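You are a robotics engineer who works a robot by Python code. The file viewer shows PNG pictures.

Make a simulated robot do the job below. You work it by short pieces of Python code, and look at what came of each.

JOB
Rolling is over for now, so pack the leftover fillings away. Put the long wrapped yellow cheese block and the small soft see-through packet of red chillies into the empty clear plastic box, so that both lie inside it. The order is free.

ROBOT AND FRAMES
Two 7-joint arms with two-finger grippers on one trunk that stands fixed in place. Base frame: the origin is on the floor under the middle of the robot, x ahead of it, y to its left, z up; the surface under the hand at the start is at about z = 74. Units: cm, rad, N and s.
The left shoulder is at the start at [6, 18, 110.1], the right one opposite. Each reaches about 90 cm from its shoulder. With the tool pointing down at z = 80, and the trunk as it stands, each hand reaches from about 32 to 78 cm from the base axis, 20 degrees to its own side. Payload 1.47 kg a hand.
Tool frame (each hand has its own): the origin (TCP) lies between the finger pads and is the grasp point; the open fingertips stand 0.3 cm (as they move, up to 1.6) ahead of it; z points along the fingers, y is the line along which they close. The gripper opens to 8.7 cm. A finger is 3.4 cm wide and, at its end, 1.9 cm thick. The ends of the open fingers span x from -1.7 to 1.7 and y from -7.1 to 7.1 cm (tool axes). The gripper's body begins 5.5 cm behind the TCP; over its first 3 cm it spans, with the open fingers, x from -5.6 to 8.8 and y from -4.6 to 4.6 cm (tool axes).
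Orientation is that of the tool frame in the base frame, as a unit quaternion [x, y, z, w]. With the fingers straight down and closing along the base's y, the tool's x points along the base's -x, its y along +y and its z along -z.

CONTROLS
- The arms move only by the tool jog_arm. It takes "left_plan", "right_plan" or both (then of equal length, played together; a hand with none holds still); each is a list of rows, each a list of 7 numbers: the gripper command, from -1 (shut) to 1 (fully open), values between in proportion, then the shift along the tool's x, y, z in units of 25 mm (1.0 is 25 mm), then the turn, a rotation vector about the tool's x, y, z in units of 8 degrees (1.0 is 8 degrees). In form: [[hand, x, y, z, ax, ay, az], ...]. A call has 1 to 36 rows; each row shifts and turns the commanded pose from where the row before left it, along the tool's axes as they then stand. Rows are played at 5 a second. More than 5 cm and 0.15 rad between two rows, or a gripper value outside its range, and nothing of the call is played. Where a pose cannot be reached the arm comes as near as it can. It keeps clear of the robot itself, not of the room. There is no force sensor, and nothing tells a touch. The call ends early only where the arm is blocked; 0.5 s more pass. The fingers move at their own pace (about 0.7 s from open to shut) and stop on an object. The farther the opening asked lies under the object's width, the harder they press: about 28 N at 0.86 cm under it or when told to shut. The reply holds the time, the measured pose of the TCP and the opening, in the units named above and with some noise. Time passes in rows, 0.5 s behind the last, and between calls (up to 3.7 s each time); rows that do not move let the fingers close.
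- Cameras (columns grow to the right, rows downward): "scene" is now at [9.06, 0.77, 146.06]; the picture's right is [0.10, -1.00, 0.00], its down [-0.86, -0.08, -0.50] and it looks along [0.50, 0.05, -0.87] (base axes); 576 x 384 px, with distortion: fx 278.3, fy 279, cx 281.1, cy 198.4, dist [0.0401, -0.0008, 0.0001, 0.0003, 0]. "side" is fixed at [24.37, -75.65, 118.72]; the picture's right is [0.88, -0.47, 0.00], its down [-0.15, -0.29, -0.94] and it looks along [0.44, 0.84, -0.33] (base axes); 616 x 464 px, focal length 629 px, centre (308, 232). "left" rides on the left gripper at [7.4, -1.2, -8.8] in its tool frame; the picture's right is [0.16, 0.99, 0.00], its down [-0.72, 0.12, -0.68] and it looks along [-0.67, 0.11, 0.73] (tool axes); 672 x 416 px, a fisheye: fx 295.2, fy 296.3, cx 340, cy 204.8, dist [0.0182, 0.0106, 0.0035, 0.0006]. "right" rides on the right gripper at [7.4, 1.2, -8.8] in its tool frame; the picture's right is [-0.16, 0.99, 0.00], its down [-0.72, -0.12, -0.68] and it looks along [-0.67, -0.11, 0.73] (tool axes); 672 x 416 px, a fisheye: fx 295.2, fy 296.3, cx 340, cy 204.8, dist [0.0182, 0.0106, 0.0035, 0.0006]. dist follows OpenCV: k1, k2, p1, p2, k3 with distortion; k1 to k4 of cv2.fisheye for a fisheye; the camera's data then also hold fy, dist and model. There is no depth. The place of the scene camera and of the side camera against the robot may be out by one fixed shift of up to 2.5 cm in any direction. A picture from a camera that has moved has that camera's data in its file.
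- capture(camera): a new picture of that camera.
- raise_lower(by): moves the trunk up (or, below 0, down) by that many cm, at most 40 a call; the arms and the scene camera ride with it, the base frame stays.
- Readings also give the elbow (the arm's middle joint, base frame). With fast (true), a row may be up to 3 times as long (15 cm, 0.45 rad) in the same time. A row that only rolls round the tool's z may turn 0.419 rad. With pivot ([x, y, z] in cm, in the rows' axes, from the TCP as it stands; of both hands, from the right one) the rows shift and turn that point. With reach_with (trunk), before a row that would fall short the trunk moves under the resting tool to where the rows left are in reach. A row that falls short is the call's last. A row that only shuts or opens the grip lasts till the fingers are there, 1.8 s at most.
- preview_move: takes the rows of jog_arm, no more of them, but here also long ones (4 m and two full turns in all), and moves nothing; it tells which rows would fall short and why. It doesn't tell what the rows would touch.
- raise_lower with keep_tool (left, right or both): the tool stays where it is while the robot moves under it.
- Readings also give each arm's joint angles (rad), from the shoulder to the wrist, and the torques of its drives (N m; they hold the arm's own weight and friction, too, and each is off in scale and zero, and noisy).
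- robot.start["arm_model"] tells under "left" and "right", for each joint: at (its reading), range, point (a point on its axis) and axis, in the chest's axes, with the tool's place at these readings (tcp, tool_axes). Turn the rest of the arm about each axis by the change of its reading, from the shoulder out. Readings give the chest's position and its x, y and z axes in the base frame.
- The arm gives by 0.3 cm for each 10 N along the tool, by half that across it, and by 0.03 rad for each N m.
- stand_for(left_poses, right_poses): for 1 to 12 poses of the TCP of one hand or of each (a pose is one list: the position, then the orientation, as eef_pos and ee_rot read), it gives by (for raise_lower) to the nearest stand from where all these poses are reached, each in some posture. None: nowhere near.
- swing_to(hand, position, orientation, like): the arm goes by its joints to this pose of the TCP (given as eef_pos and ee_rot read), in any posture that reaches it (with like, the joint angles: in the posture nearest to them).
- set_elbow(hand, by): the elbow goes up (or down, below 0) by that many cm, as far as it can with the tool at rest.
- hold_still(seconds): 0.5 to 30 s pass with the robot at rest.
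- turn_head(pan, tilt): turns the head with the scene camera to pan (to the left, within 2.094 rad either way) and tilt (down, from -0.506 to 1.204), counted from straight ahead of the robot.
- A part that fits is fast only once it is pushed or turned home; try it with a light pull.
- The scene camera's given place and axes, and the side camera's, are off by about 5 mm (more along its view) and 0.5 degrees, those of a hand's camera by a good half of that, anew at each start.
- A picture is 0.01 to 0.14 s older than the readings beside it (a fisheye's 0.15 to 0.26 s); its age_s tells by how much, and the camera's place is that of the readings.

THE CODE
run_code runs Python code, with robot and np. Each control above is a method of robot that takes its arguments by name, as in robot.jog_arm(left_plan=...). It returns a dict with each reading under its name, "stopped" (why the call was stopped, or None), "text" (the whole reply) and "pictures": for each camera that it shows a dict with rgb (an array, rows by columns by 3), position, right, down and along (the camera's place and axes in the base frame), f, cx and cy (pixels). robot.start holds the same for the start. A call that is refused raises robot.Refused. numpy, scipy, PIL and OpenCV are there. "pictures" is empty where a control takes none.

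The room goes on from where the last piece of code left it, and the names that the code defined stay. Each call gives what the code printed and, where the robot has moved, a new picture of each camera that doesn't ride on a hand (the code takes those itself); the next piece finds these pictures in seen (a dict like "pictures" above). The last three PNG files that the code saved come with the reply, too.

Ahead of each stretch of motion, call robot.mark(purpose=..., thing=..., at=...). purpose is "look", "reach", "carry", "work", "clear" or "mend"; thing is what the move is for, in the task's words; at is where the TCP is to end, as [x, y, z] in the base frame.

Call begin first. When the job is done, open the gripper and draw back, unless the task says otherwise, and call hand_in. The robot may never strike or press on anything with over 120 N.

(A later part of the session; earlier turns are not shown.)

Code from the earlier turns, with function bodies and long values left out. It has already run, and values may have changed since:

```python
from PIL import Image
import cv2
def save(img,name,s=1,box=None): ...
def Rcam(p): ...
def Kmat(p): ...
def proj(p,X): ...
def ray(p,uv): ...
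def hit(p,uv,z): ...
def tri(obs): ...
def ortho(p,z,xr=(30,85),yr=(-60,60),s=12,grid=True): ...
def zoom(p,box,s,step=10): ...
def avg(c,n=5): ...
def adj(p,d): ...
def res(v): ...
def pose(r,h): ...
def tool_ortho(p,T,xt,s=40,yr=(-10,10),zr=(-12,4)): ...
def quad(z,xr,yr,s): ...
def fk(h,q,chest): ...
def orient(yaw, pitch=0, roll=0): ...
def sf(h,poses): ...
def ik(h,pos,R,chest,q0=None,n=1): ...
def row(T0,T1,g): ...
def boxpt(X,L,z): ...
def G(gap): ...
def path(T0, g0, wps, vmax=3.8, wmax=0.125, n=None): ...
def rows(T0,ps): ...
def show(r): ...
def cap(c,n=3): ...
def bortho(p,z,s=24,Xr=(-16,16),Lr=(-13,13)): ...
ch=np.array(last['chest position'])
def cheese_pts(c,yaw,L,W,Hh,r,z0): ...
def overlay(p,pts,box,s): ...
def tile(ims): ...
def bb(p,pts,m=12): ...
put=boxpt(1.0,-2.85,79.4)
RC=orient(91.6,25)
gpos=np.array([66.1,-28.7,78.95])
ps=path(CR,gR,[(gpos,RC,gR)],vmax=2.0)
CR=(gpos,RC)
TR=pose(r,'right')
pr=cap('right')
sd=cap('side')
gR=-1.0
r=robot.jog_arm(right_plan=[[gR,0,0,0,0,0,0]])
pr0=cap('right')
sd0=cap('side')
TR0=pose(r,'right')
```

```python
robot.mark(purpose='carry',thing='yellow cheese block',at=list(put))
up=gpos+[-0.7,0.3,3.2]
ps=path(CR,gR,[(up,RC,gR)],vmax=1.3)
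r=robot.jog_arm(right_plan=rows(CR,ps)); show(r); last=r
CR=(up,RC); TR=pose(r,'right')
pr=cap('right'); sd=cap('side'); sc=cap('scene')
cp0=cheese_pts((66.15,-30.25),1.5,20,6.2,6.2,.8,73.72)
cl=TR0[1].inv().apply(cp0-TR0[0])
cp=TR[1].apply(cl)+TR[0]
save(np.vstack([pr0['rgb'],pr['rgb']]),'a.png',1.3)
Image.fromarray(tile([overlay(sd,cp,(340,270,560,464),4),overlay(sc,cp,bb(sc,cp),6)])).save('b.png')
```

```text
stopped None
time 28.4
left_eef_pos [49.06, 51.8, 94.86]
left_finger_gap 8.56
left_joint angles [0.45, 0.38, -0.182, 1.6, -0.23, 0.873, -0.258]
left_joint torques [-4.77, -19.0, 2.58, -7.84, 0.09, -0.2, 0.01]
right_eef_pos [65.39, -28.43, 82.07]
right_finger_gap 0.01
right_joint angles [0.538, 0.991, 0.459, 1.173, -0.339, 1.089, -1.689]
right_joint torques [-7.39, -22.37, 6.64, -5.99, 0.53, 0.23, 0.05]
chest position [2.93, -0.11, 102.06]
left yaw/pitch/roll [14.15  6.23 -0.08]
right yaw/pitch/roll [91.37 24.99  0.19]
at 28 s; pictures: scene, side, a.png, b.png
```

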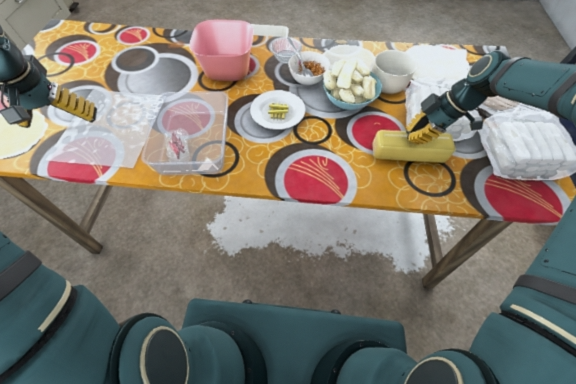

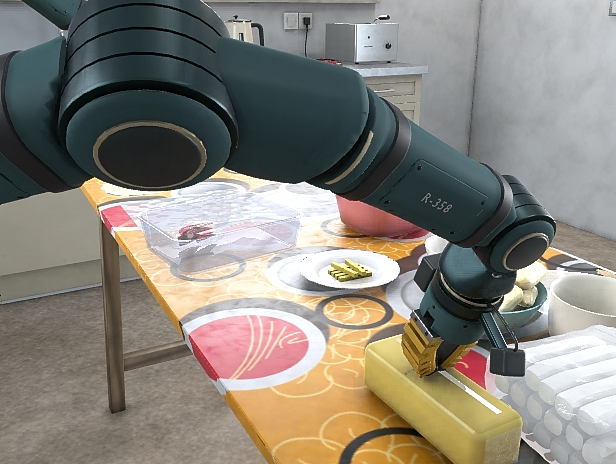

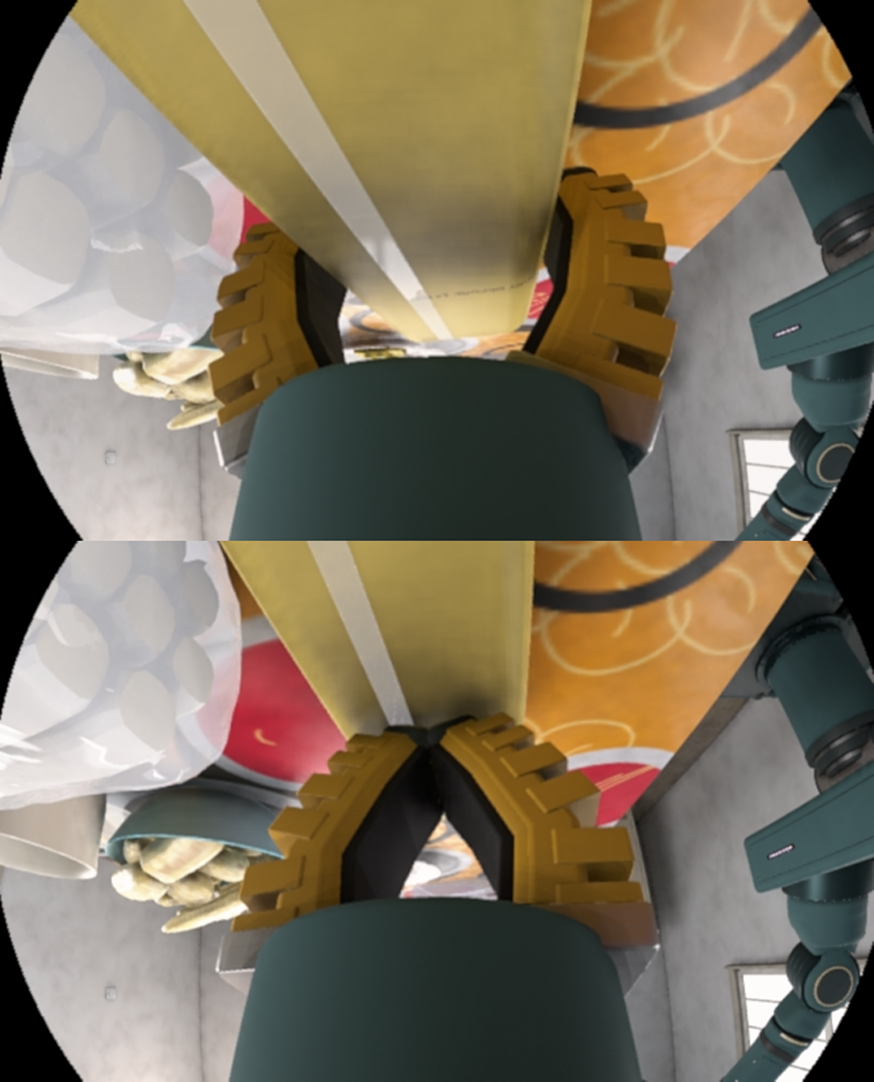

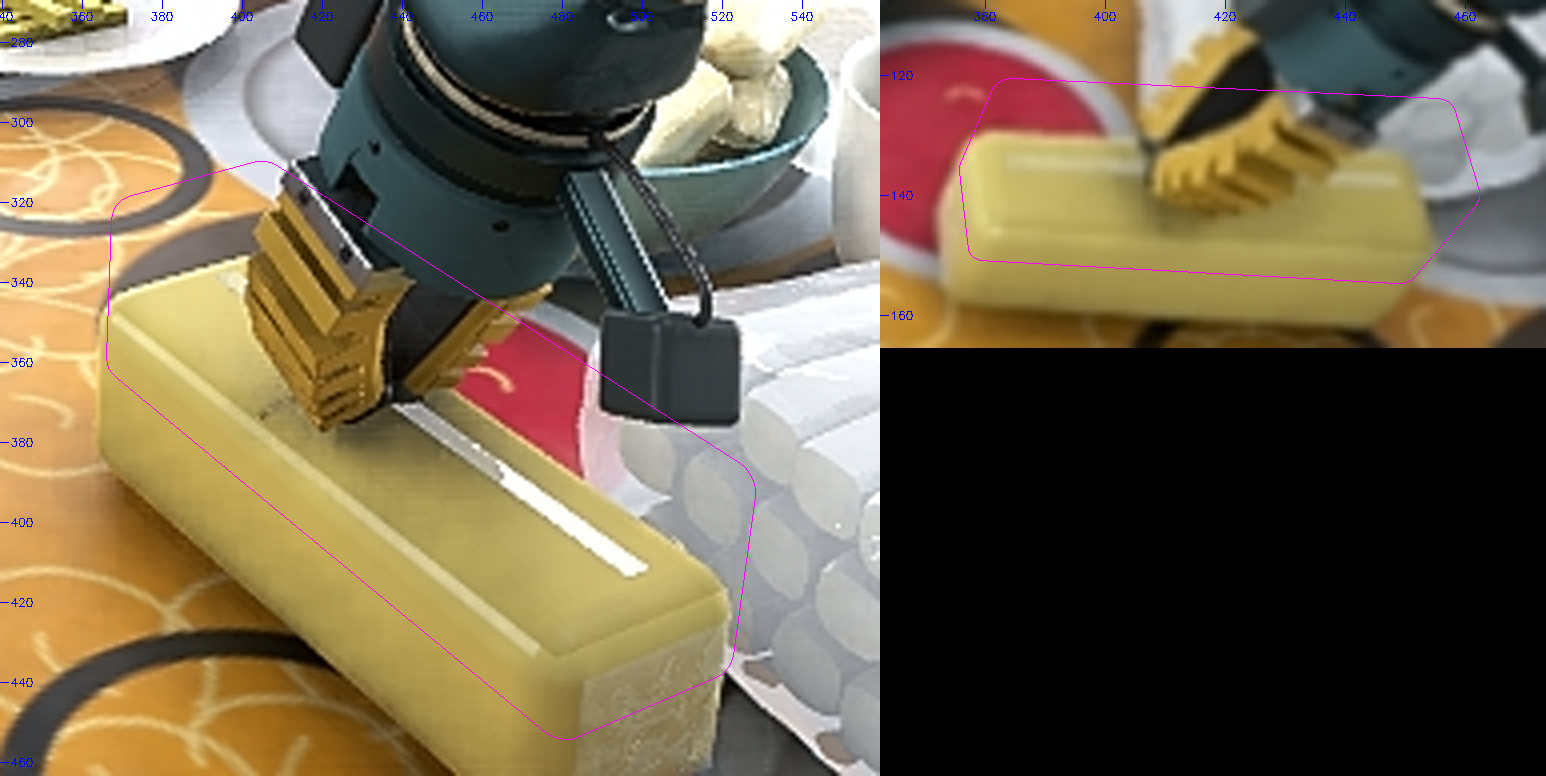

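```python
def gam(im): return (255*(im/255.)**0.55).astype(np.uint8)
Image.fromarray(np.hstack([gam(tool_ortho(pr0,TR0,1.7,s=60,yr=(-7,7),zr=(-8,2))),gam(tool_ortho(pr,TR,1.7,s=60,yr=(-7,7),zr=(-8,2)))])).save('a.png')
Image.fromarray(np.hstack([gam(zoom(sd0,(375,325,460,420),8,20)),gam(zoom(sd,(390,300,475,395),8,20))])).save('c.png')
cp=cheese_pts((65.5,-30.1),1.3,20,6.2,6.2,.8,73.72)
Image.fromarray(tile([overlay(sd,cp,(350,320,540,464),4),overlay(sc,cp,bb(sc,cp),5),ortho(pr,79.4,(59,73),(-38,-24),36)])).save('b.png')
```

```text
at 28 s; pictures: a.png, c.png, b.png
```

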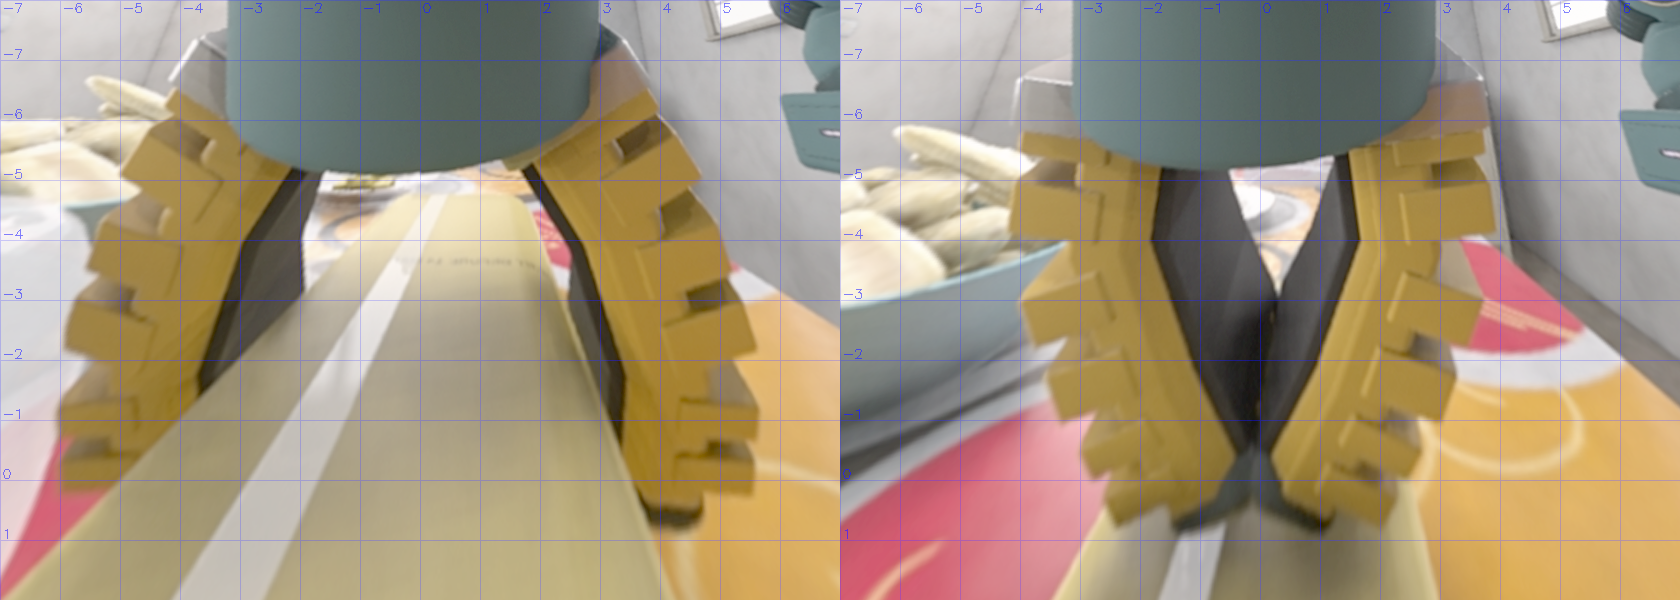

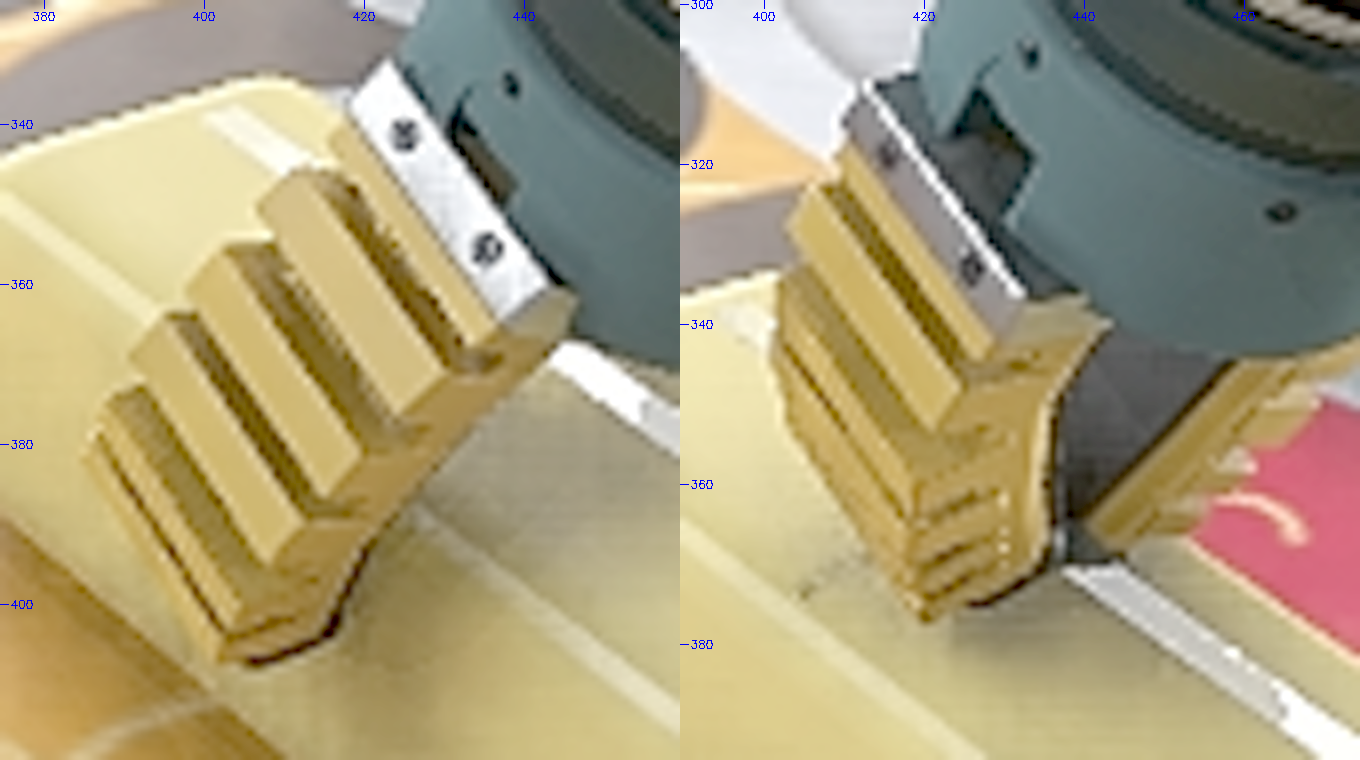

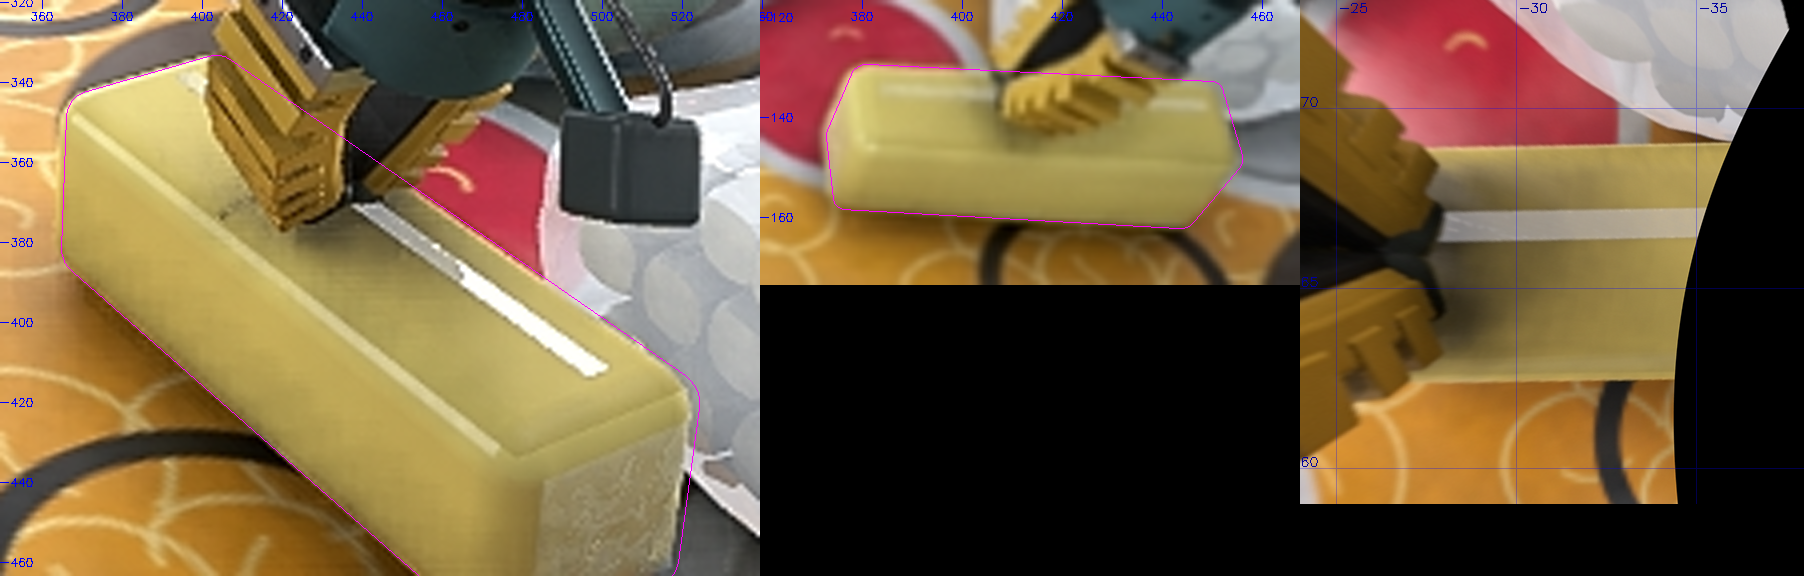

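```python
RC=orient(91.1,0); gpos=np.array([65.45,-30.05,77.55]); gR=G(7.8)
robot.mark(purpose='mend',thing='yellow cheese block',at=list(gpos))
ov=np.array([65.45,-30.05,82.3])
ps=path(CR,gR,[((65.43,-29.2,82.9),orient(91.3,14),gR),(ov,RC,gR)],vmax=2.0,wmax=0.125)
print(len(ps),robot.preview_move(right_plan=rows(CR,ps+[(gpos,RC,gR)]))['text'])
r=robot.jog_arm(right_plan=rows(CR,ps)); show(r); last=r
CR=(ov,RC); TR=pose(r,'right')
pr=cap('right'); sd=cap('side')
Image.fromarray(tile([tool_ortho(pr,TR,1.7),ortho(pr,79.4,(57,77),(-42,-18),32)])).save('b.png')
save(pr['rgb'],'a.png',2)
```

```text
7 every row is in reach
stopped None
time 30.1
left_eef_pos [49.03, 51.82, 94.88]
left_finger_gap 8.56
left_joint angles [0.45, 0.38, -0.182, 1.6, -0.23, 0.873, -0.258]
left_joint torques [-4.68, -18.88, 2.04, -7.65, 0.16, -0.11, -0.05]
right_eef_pos [65.41, -30.19, 82.36]
right_finger_gap 7.88
right_joint angles [0.314, 0.908, 0.211, 1.283, -0.621, 0.99, -1.419]
right_joint torques [-8.09, -21.83, 4.81, -6.86, -0.05, 0.02, 0.1]
chest position [2.9, -0.09, 102.07]
left yaw/pitch/roll [14.15  6.23 -0.08]
right yaw/pitch/roll [90.97 -0.    0.  ]
at 30 s; pictures: scene, side, b.png, a.png
```

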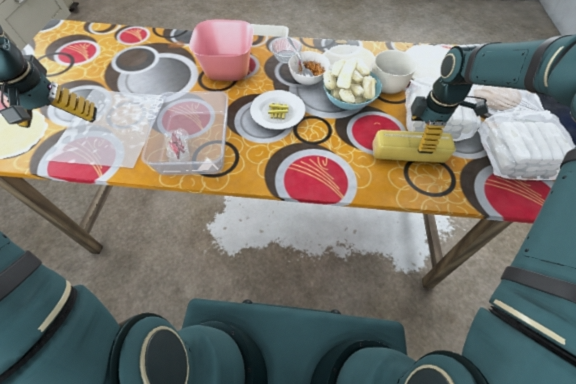

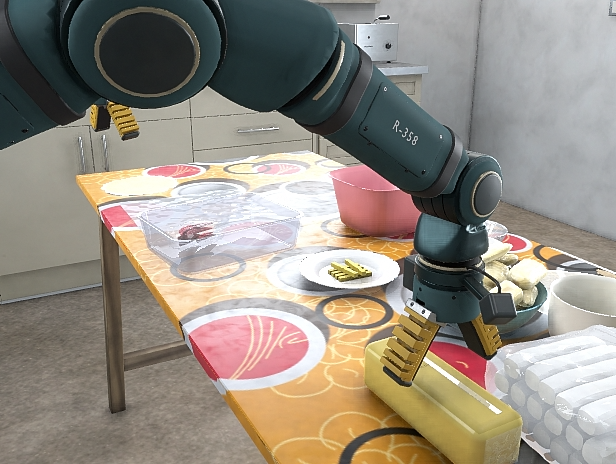

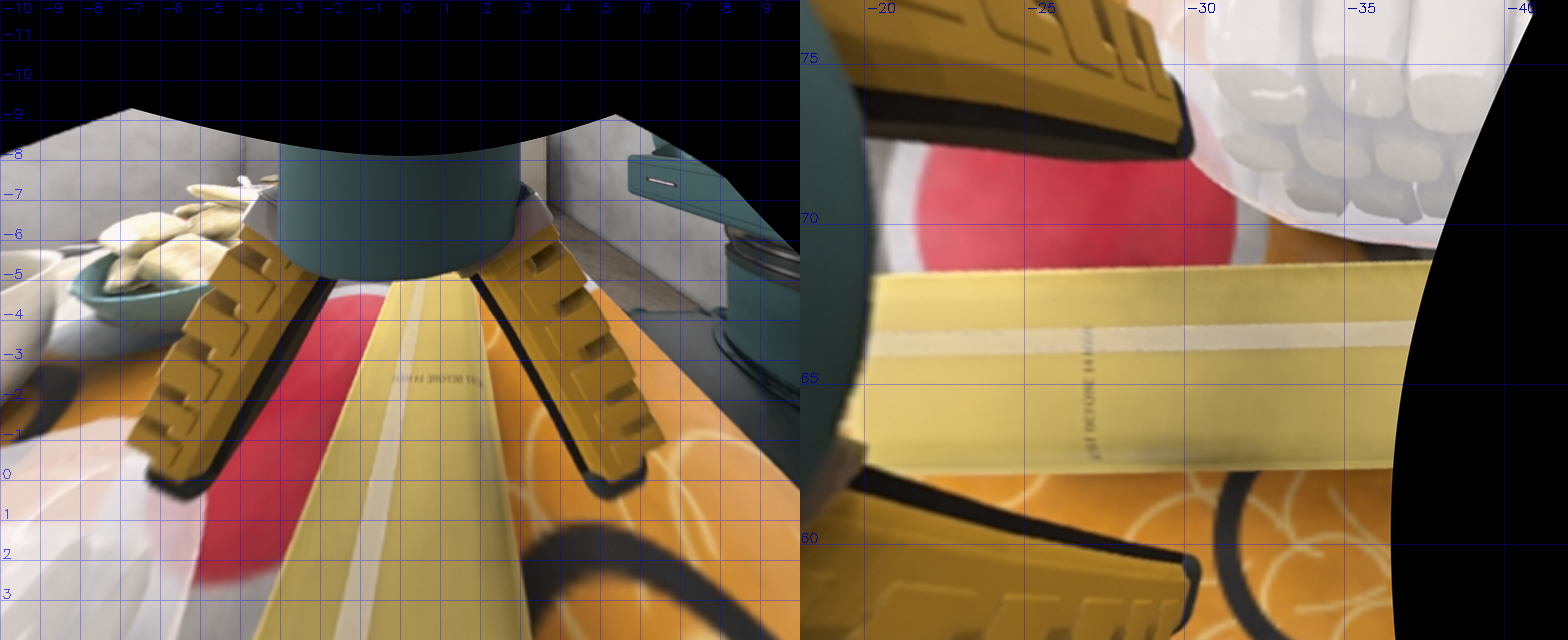

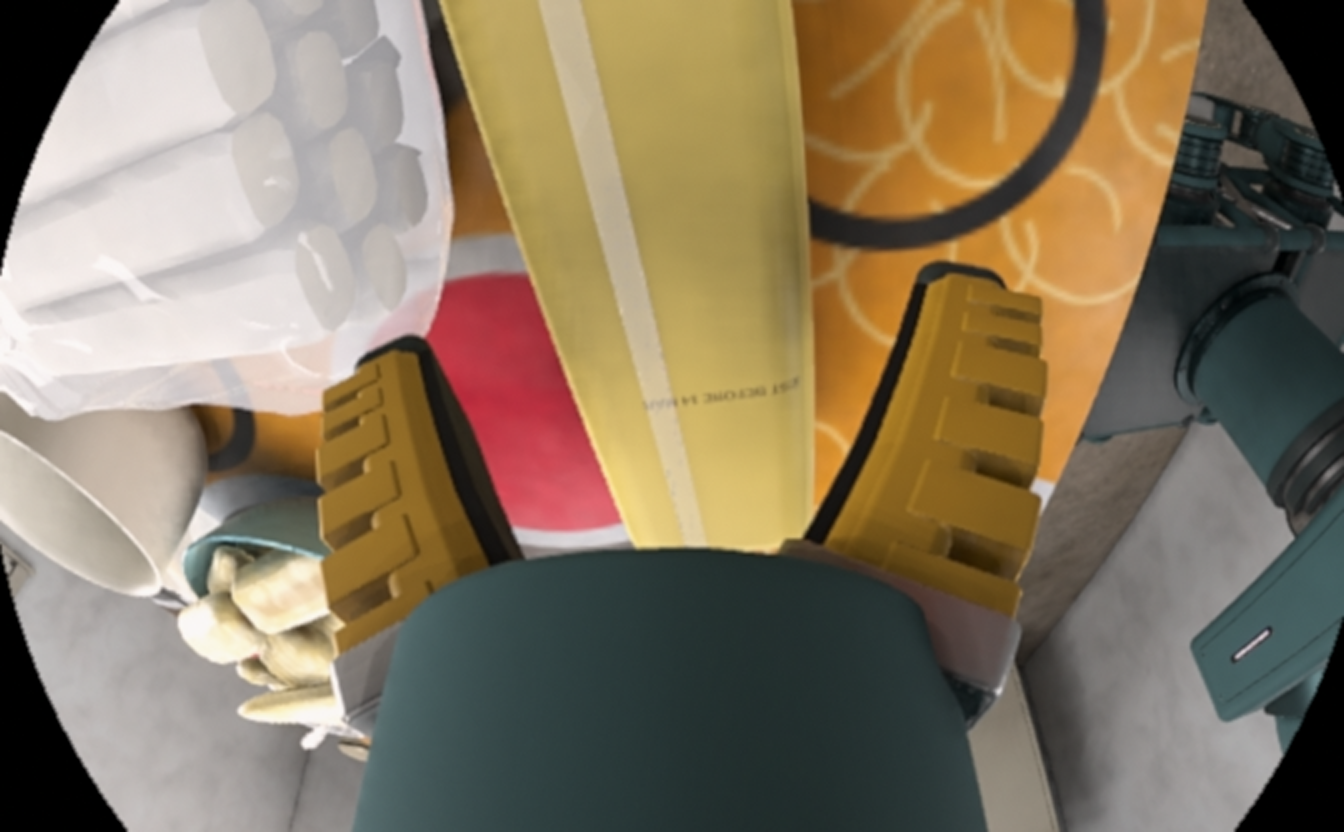

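```python
gpos=np.array([65.45,-29.7,77.55])
robot.mark(purpose='mend',thing='yellow cheese block',at=list(gpos))
ps=path(CR,gR,[(gpos,RC,gR)],vmax=2.0)
r=robot.jog_arm(right_plan=rows(CR,ps)); print(r['stopped'],r['right_eef_pos'],r['right_finger_gap'],r['right_joint torques'])
CR=(gpos,RC); prA=cap('right',1)
if r['stopped'] is None:
    gR=-1.0
    r=robot.jog_arm(right_plan=[[gR,0,0,0,0,0,0]])
show(r); last=r
TR0=pose(r,'right'); pr0=cap('right'); sd0=cap('side')
save(np.vstack([prA['rgb'],pr0['rgb']]),'a.png',1.4)
Image.fromarray(tile([gam(tool_ortho(pr0,TR0,1.7,s=60,yr=(-7,7),zr=(-8,2))),zoom(sd0,(350,300,540,450),4,20)])).save('b.png')
def torq(h,n=8):
    return np.mean([robot.capture(camera='side')[h+'_joint torques'] for _ in range(n)],0)
tq0=torq('right'); print(tq0)
```

```text
None [65.38, -29.55, 78.15] 7.95 [-4.99, -17.43, 2.31, -4.78, -0.18, 0.04, 0.27]
stopped None
time 33.2
left_eef_pos [48.85, 51.94, 94.87]
left_finger_gap 8.56
left_joint angles [0.45, 0.38, -0.182, 1.6, -0.23, 0.873, -0.258]
left_joint torques [-4.11, -18.28, 2.87, -7.55, 0.17, -0.17, 0.01]
right_eef_pos [65.44, -29.71, 77.86]
right_finger_gap 7.54
right_joint angles [0.318, 0.979, 0.185, 1.283, -0.646, 0.909, -1.398]
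right_joint torques [-6.4, -20.25, 3.43, -6.42, -0.37, -0.2, 0.06]
chest position [2.96, 0.09, 102.06]
left yaw/pitch/roll [14.15  6.23 -0.08]
right yaw/pitch/roll [90.97 -0.08 -0.24]
Traceback (most recent call last):
  File "code30", line 16, in <module>
    tq0=torq('right'); print(tq0)
  File "code30", line 15, in torq
    return np.mean([robot.capture(camera='side')[h+'_joint torques'] for _ in range(n)],0)
                    ~~~~~~~~~~~~~~~~~~~~~~~~~~~~^^^^^^^^^^^^^^^^^^^^
KeyError: 'right_joint torques'
at 33 s; pictures: scene, side, a.png, b.png
```

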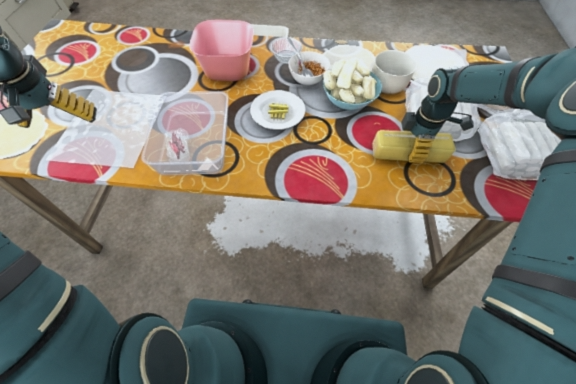

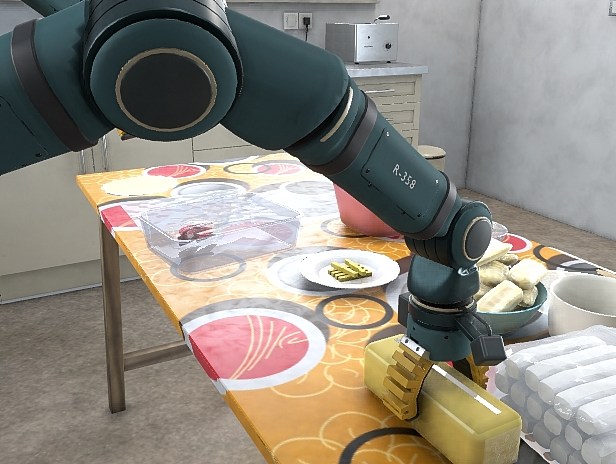

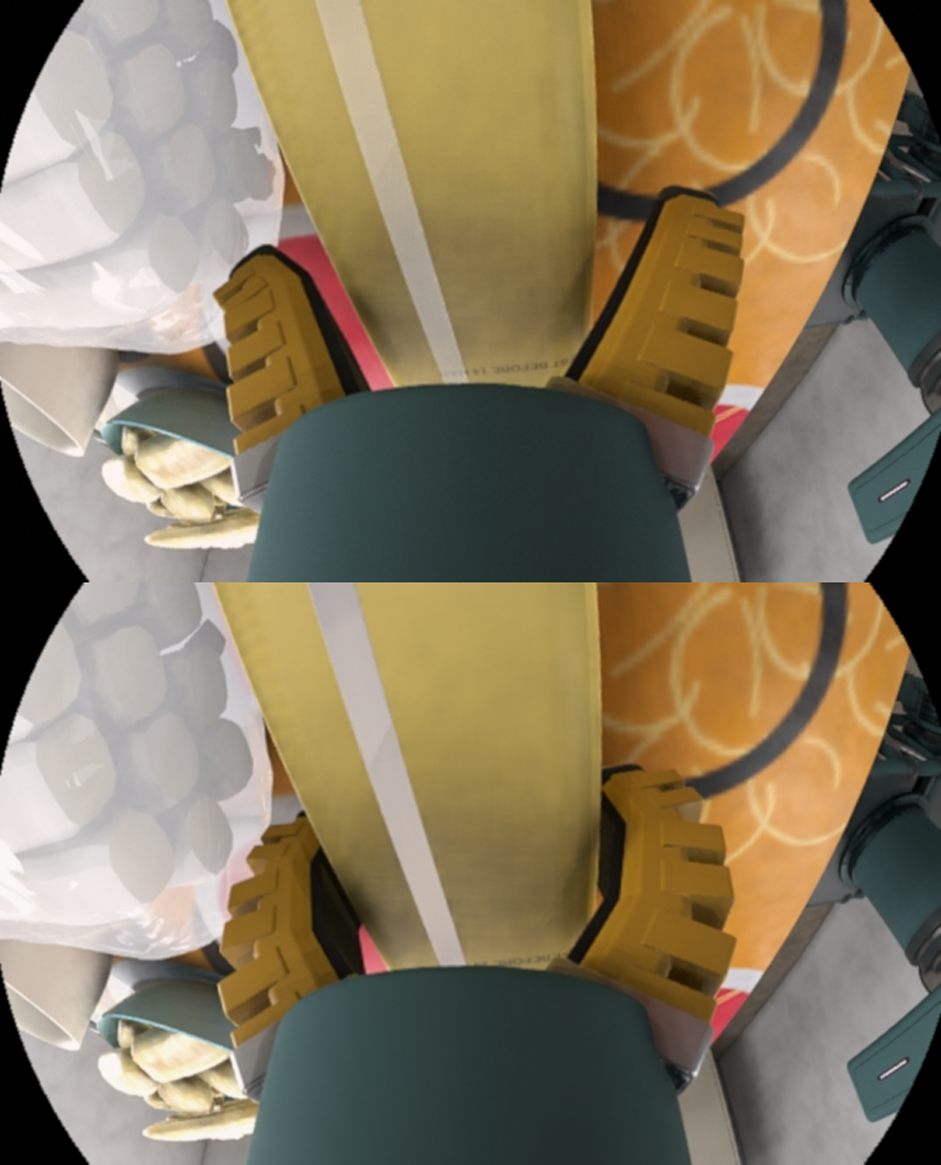

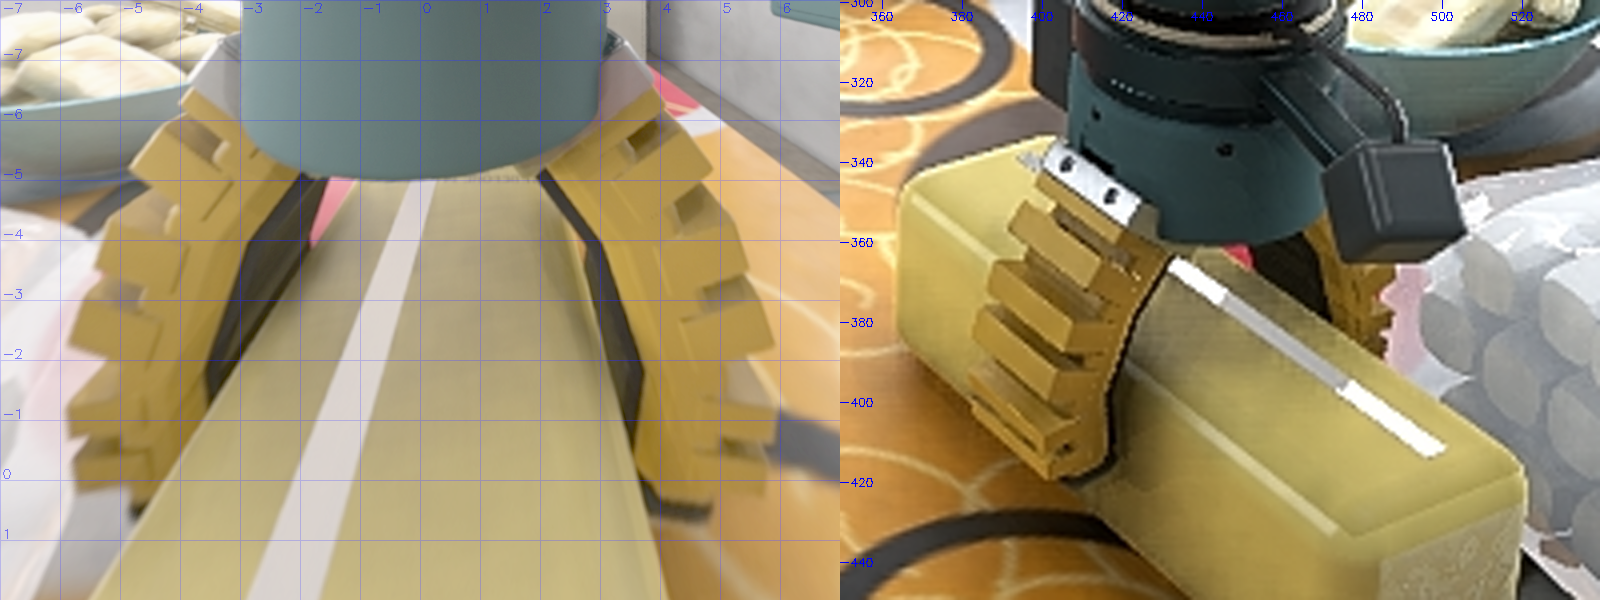

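```python
robot.mark(purpose='carry',thing='yellow cheese block',at=[58.5,-1,77.8])
up=gpos+[-0.5,0.2,2.0]
ps=path(CR,gR,[(up,RC,gR)],vmax=0.9)
r=robot.jog_arm(right_plan=rows(CR,ps)); show(r); last=r
CR=(up,RC); TR=pose(r,'right')
pr=cap('right'); sd=cap('side'); sc=cap('scene')
cp0=cheese_pts((65.45,-29.75),1.1,20,6.2,6.2,.8,73.72)
cl=TR0[1].inv().apply(cp0-TR0[0]); cp=TR[1].apply(cl)+TR[0]
save(np.vstack([pr0['rgb'],pr['rgb']]),'a.png',1.4)
Image.fromarray(tile([overlay(sd0,cp0,(350,290,540,464),4),overlay(sd,cp,(350,290,540,464),4)])).save('b.png')
```

```text
stopped None
time 35.0
left_eef_pos [48.93, 51.94, 94.86]
left_finger_gap 8.56
left_joint angles [0.45, 0.38, -0.182, 1.6, -0.23, 0.873, -0.258]
left_joint torques [-4.25, -17.86, 3.22, -7.44, 0.01, -0.13, 0.07]
right_eef_pos [64.99, -29.48, 79.12]
right_finger_gap 6.72
right_joint angles [0.314, 0.946, 0.192, 1.307, -0.635, 0.932, -1.398]
right_joint torques [-9.13, -26.94, 6.07, -9.1, 0.03, 0.05, 0.1]
chest position [2.99, -0.06, 102.13]
left yaw/pitch/roll [14.14  6.14  0.16]
right yaw/pitch/roll [90.97  0.08  0.4 ]
at 35 s; pictures: scene, side, a.png, b.png
```

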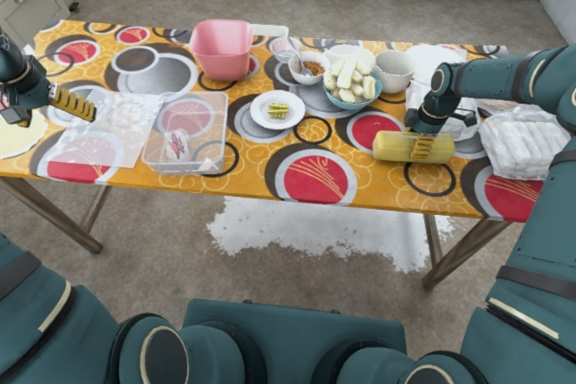

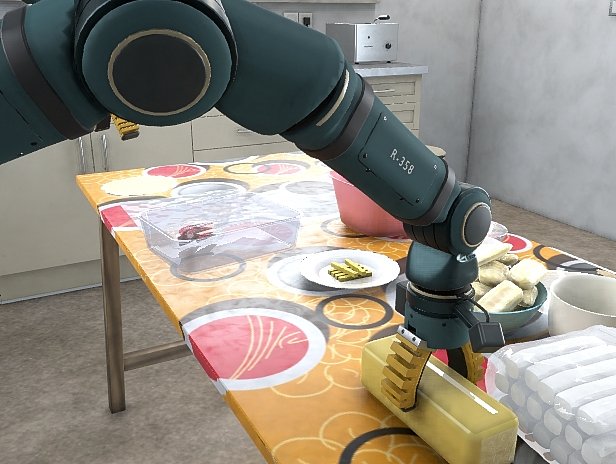

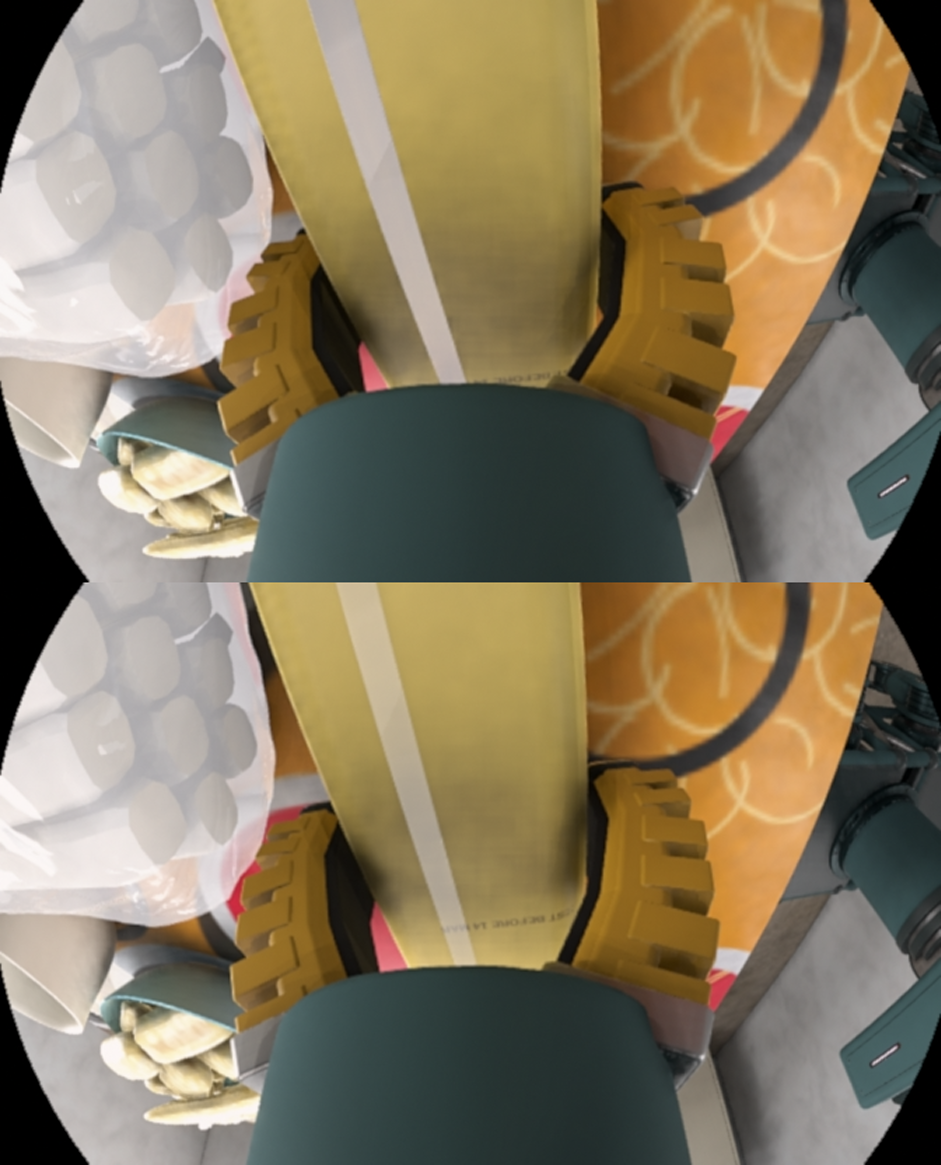

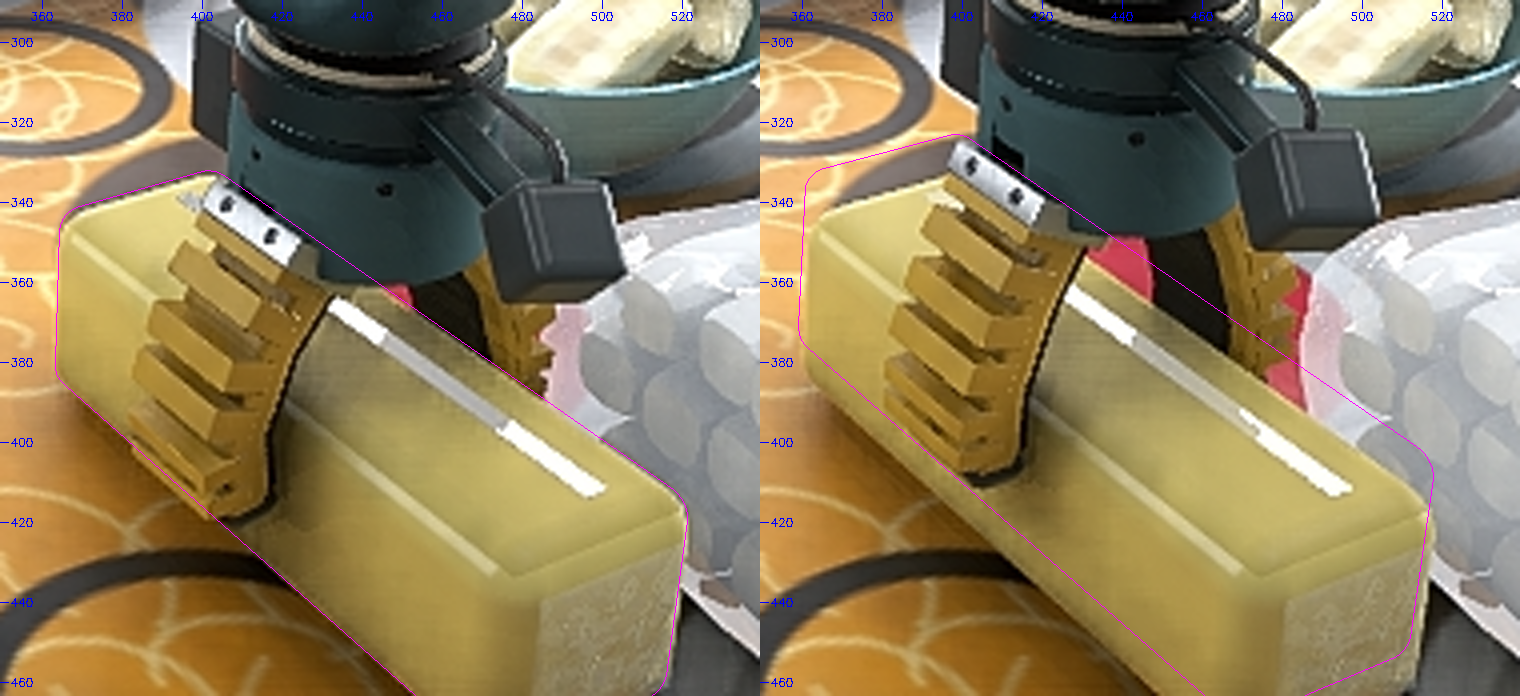

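```python
def jac(h,q,chest):
    p,R,pts=fk(h,q,chest); J=[]
    for i in range(7):
        d=np.zeros(7); d[i]=1e-4; J.append((fk(h,np.array(q)+d,chest)[0]-p)/1e-4/100)
    return np.array(J)
print('Nm per N of vertical load',jac('right',last['right_joint angles'],ch)[:,2])
for i in range(2):
    r=robot.hold_still(seconds=0.5); print(r['time'],r['right_eef_pos'],r['right_finger_gap'],r['right_joint angles'],r['right_joint torques'])
last=r; TR=pose(r,'right')
pr1=cap('right'); sd1=cap('side')
save(np.vstack([pr['rgb'],pr1['rgb']]),'a.png',1.4)
Image.fromarray(tile([gam(tool_ortho(pr1,TR,1.7,s=60,yr=(-7,7),zr=(-8,2))),zoom(sd1,(350,300,540,464),4,20)])).save('b.png')
```

```text
Nm per N of vertical load [-0.2  -0.56  0.17 -0.24  0.    0.    0.  ]
35.5 [65.0, -29.48, 79.13] 6.72 [0.314, 0.946, 0.192, 1.307, -0.635, 0.932, -1.398] [-9.18, -27.09, 6.41, -8.99, -0.04, 0.01, 0.07]
36.0 [65.0, -29.48, 79.13] 6.72 [0.314, 0.944, 0.192, 1.307, -0.635, 0.932, -1.398] [-9.09, -27.1, 6.17, -8.63, -0.02, 0.05, 0.08]
at 36 s; pictures: scene, side, a.png, b.png
```

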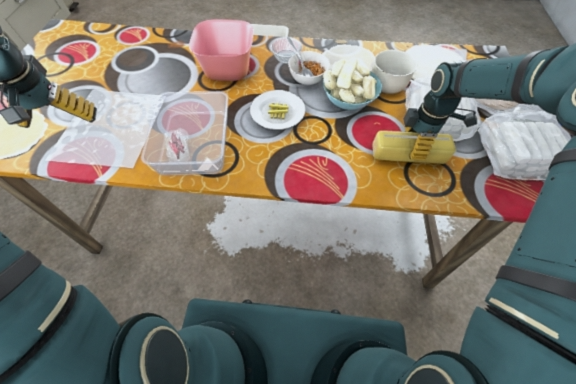

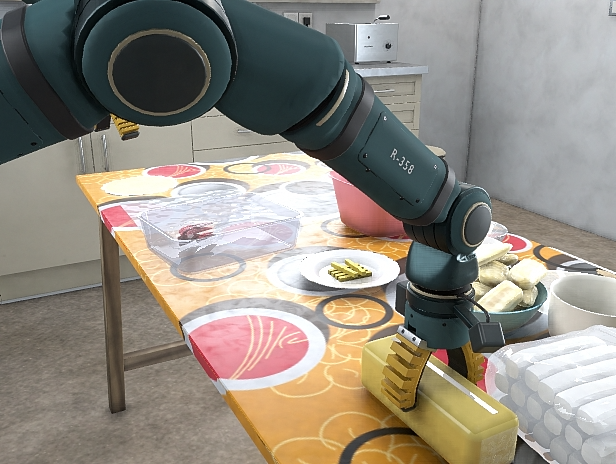

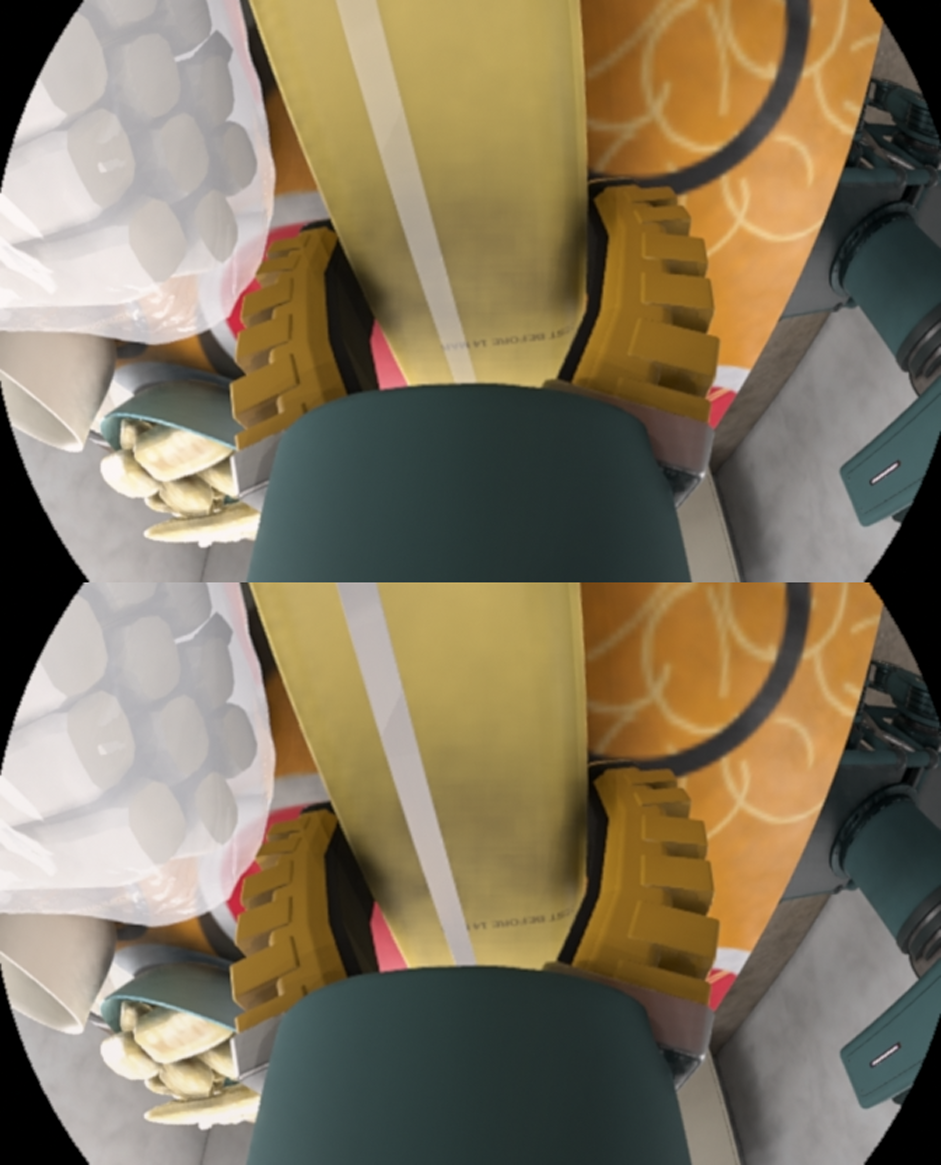

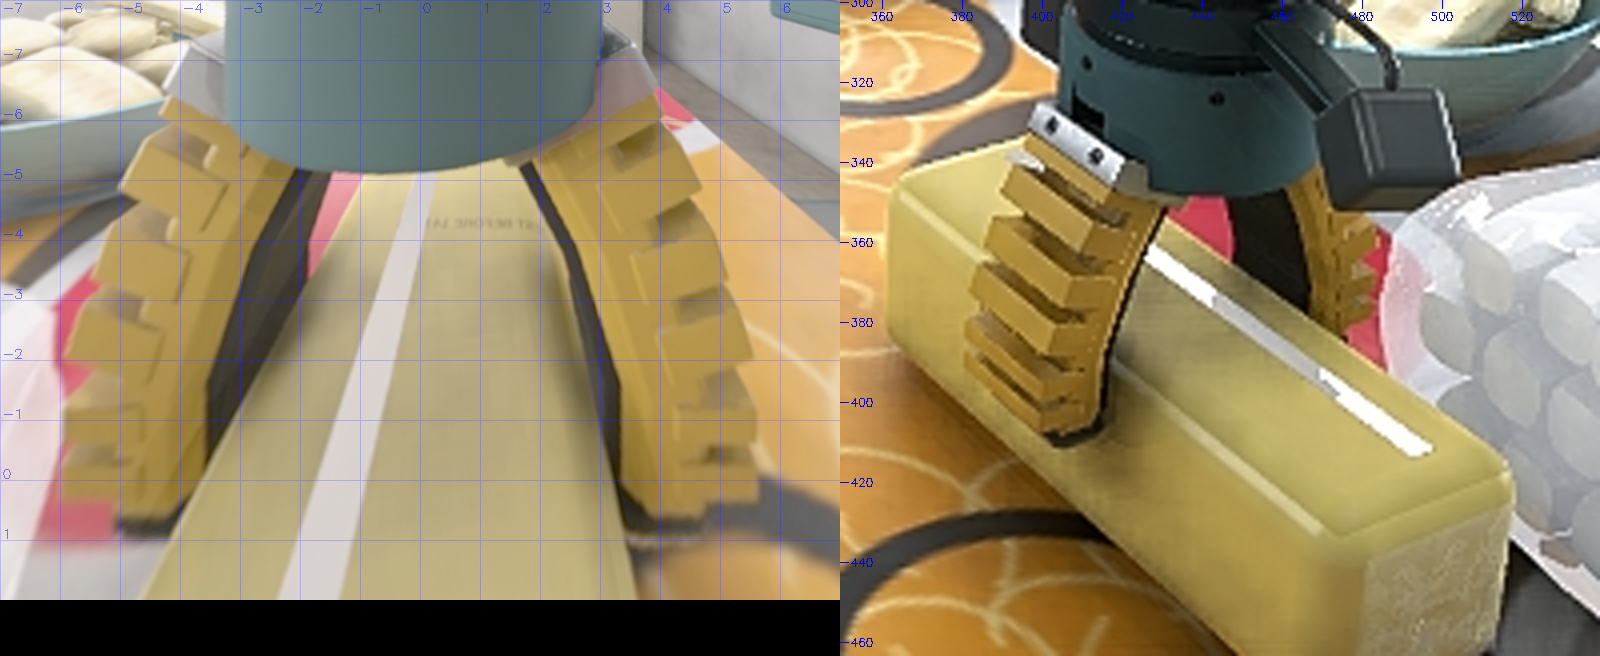

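```python
def edges(p,z,x0,ys):
    out=[]
    for y in ys:
        xs=np.arange(x0-5,x0+5,.02); pr_=[]
        for dy in np.arange(-.4,.41,.1):
            uv=proj(p,np.c_[xs,np.full_like(xs,y+dy),np.full_like(xs,z)]).astype(np.float32)
            pr_.append(cv2.remap(p['rgb'],uv[None,:,0],uv[None,:,1],cv2.INTER_LINEAR)[0].astype(float))
        c=np.mean(pr_,0); f=c[:,2]/c[:,1].clip(1); g=c[:,1]/c[:,0].clip(1)
        m=(abs(xs-x0-1.3)<1.2); s=f*m; thr=(s[m].max()+s[m].min())/2; k=xs[s>thr]
        near=xs[(xs<x0-2)&(g>0.8)].min()
        out.append((k.min(),k.max(),k.max()-k.min(),near,k.max()-near))
    return np.array(out)
print(pr0['position'],pr1['position'])
print(edges(pr0,79.92,65.45,[-33,-34,-35]))
print(edges(pr1,79.92,65.0,[-32.8,-33.8,-34.8]))
def patch(p,c,w=14): 
    return cv2.cvtColor(p['rgb'],cv2.COLOR_RGB2GRAY)[c[1]-w:c[1]+w,c[0]-w:c[0]+w].astype(np.float32)
for c in [(494,412),(474,434),(372,346)]:
    W=np.eye(2,3,dtype=np.float32)
    try:
        cc,W=cv2.findTransformECC(patch(sd0,c),patch(sd1,c),W,cv2.MOTION_TRANSLATION)
        X=hit(sd0,c,79.9); print(c,W[:,2],round(cc,3),'pred flat',proj(sd0,X+[-.44,.23,0])-c,'per mm up',proj(sd0,X+[0,0,.1])-c)
    except Exception as e: print(c,'x')
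```

```text
[ 64.19 -37.01  86.71] [ 63.97 -37.    88.2 ]
[[66.05 66.81  0.76 62.41  4.4 ]
 [66.07 66.83  0.76 62.45  4.38]
 [66.09 66.83  0.74 62.45  4.38]]
[[65.76 66.54  0.78 62.06  4.48]
 [65.78 66.54  0.76 62.08  4.46]
 [65.8  66.56  0.76 62.08  4.48]]
(494, 412) [-2.2   0.78] 0.901 pred flat [-4.93  0.01] per mm up [ 0.15 -0.84]
(474, 434) [-3.64 -0.12] 0.98 pred flat [-5.2   0.01] per mm up [ 0.14 -0.87]
(372, 346) [-0.18 -0.83] 0.879 pred flat [-4.11  0.01] per mm up [ 0.08 -0.72]
at 36 s; pictures: none, as the robot has not moved
```

```python
TR1=TR
robot.mark(purpose='carry',thing='yellow cheese block',at=[58.5,-1,79.3])
up=CR[0]+[-1.0,1.5,0.7]
ps=path(CR,gR,[(up,RC,gR)],vmax=0.7)
r=robot.jog_arm(right_plan=rows(CR,ps)); show(r); last=r
CR=(up,RC); TR=pose(r,'right')
pr=cap('right'); sd=cap('side'); sc=cap('scene')
cp1=cheese_pts((65.1,-29.6),1.1,20,6.2,6.2,.8,73.72)
cl=TR1[1].inv().apply(cp1-TR1[0]); cp=TR[1].apply(cl)+TR[0]
save(np.vstack([pr1['rgb'],pr['rgb']]),'a.png',1.4)
Image.fromarray(tile([overlay(sd1,cp1,(340,290,540,464),4),overlay(sd,cp,(340,290,540,464),4)])).save('b.png')
```

```text
stopped None
time 37.5
left_eef_pos [48.92, 51.95, 94.85]
left_finger_gap 8.56
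left_joint angles [0.45, 0.38, -0.182, 1.6, -0.23, 0.873, -0.258]
left_joint torques [-4.12, -18.65, 3.0, -7.25, 0.08, -0.15, 0.03]
right_eef_pos [63.89, -28.07, 80.26]
right_finger_gap 6.72
right_joint angles [0.291, 0.904, 0.188, 1.377, -0.637, 0.915, -1.356]
right_joint torques [-9.38, -26.02, 6.27, -8.61, 0.02, 0.03, 0.05]
chest position [2.98, -0.05, 102.13]
left yaw/pitch/roll [14.15  6.13  0.05]
right yaw/pitch/roll [90.97  0.08  0.24]
at 37 s; pictures: scene, side, a.png, b.png
```

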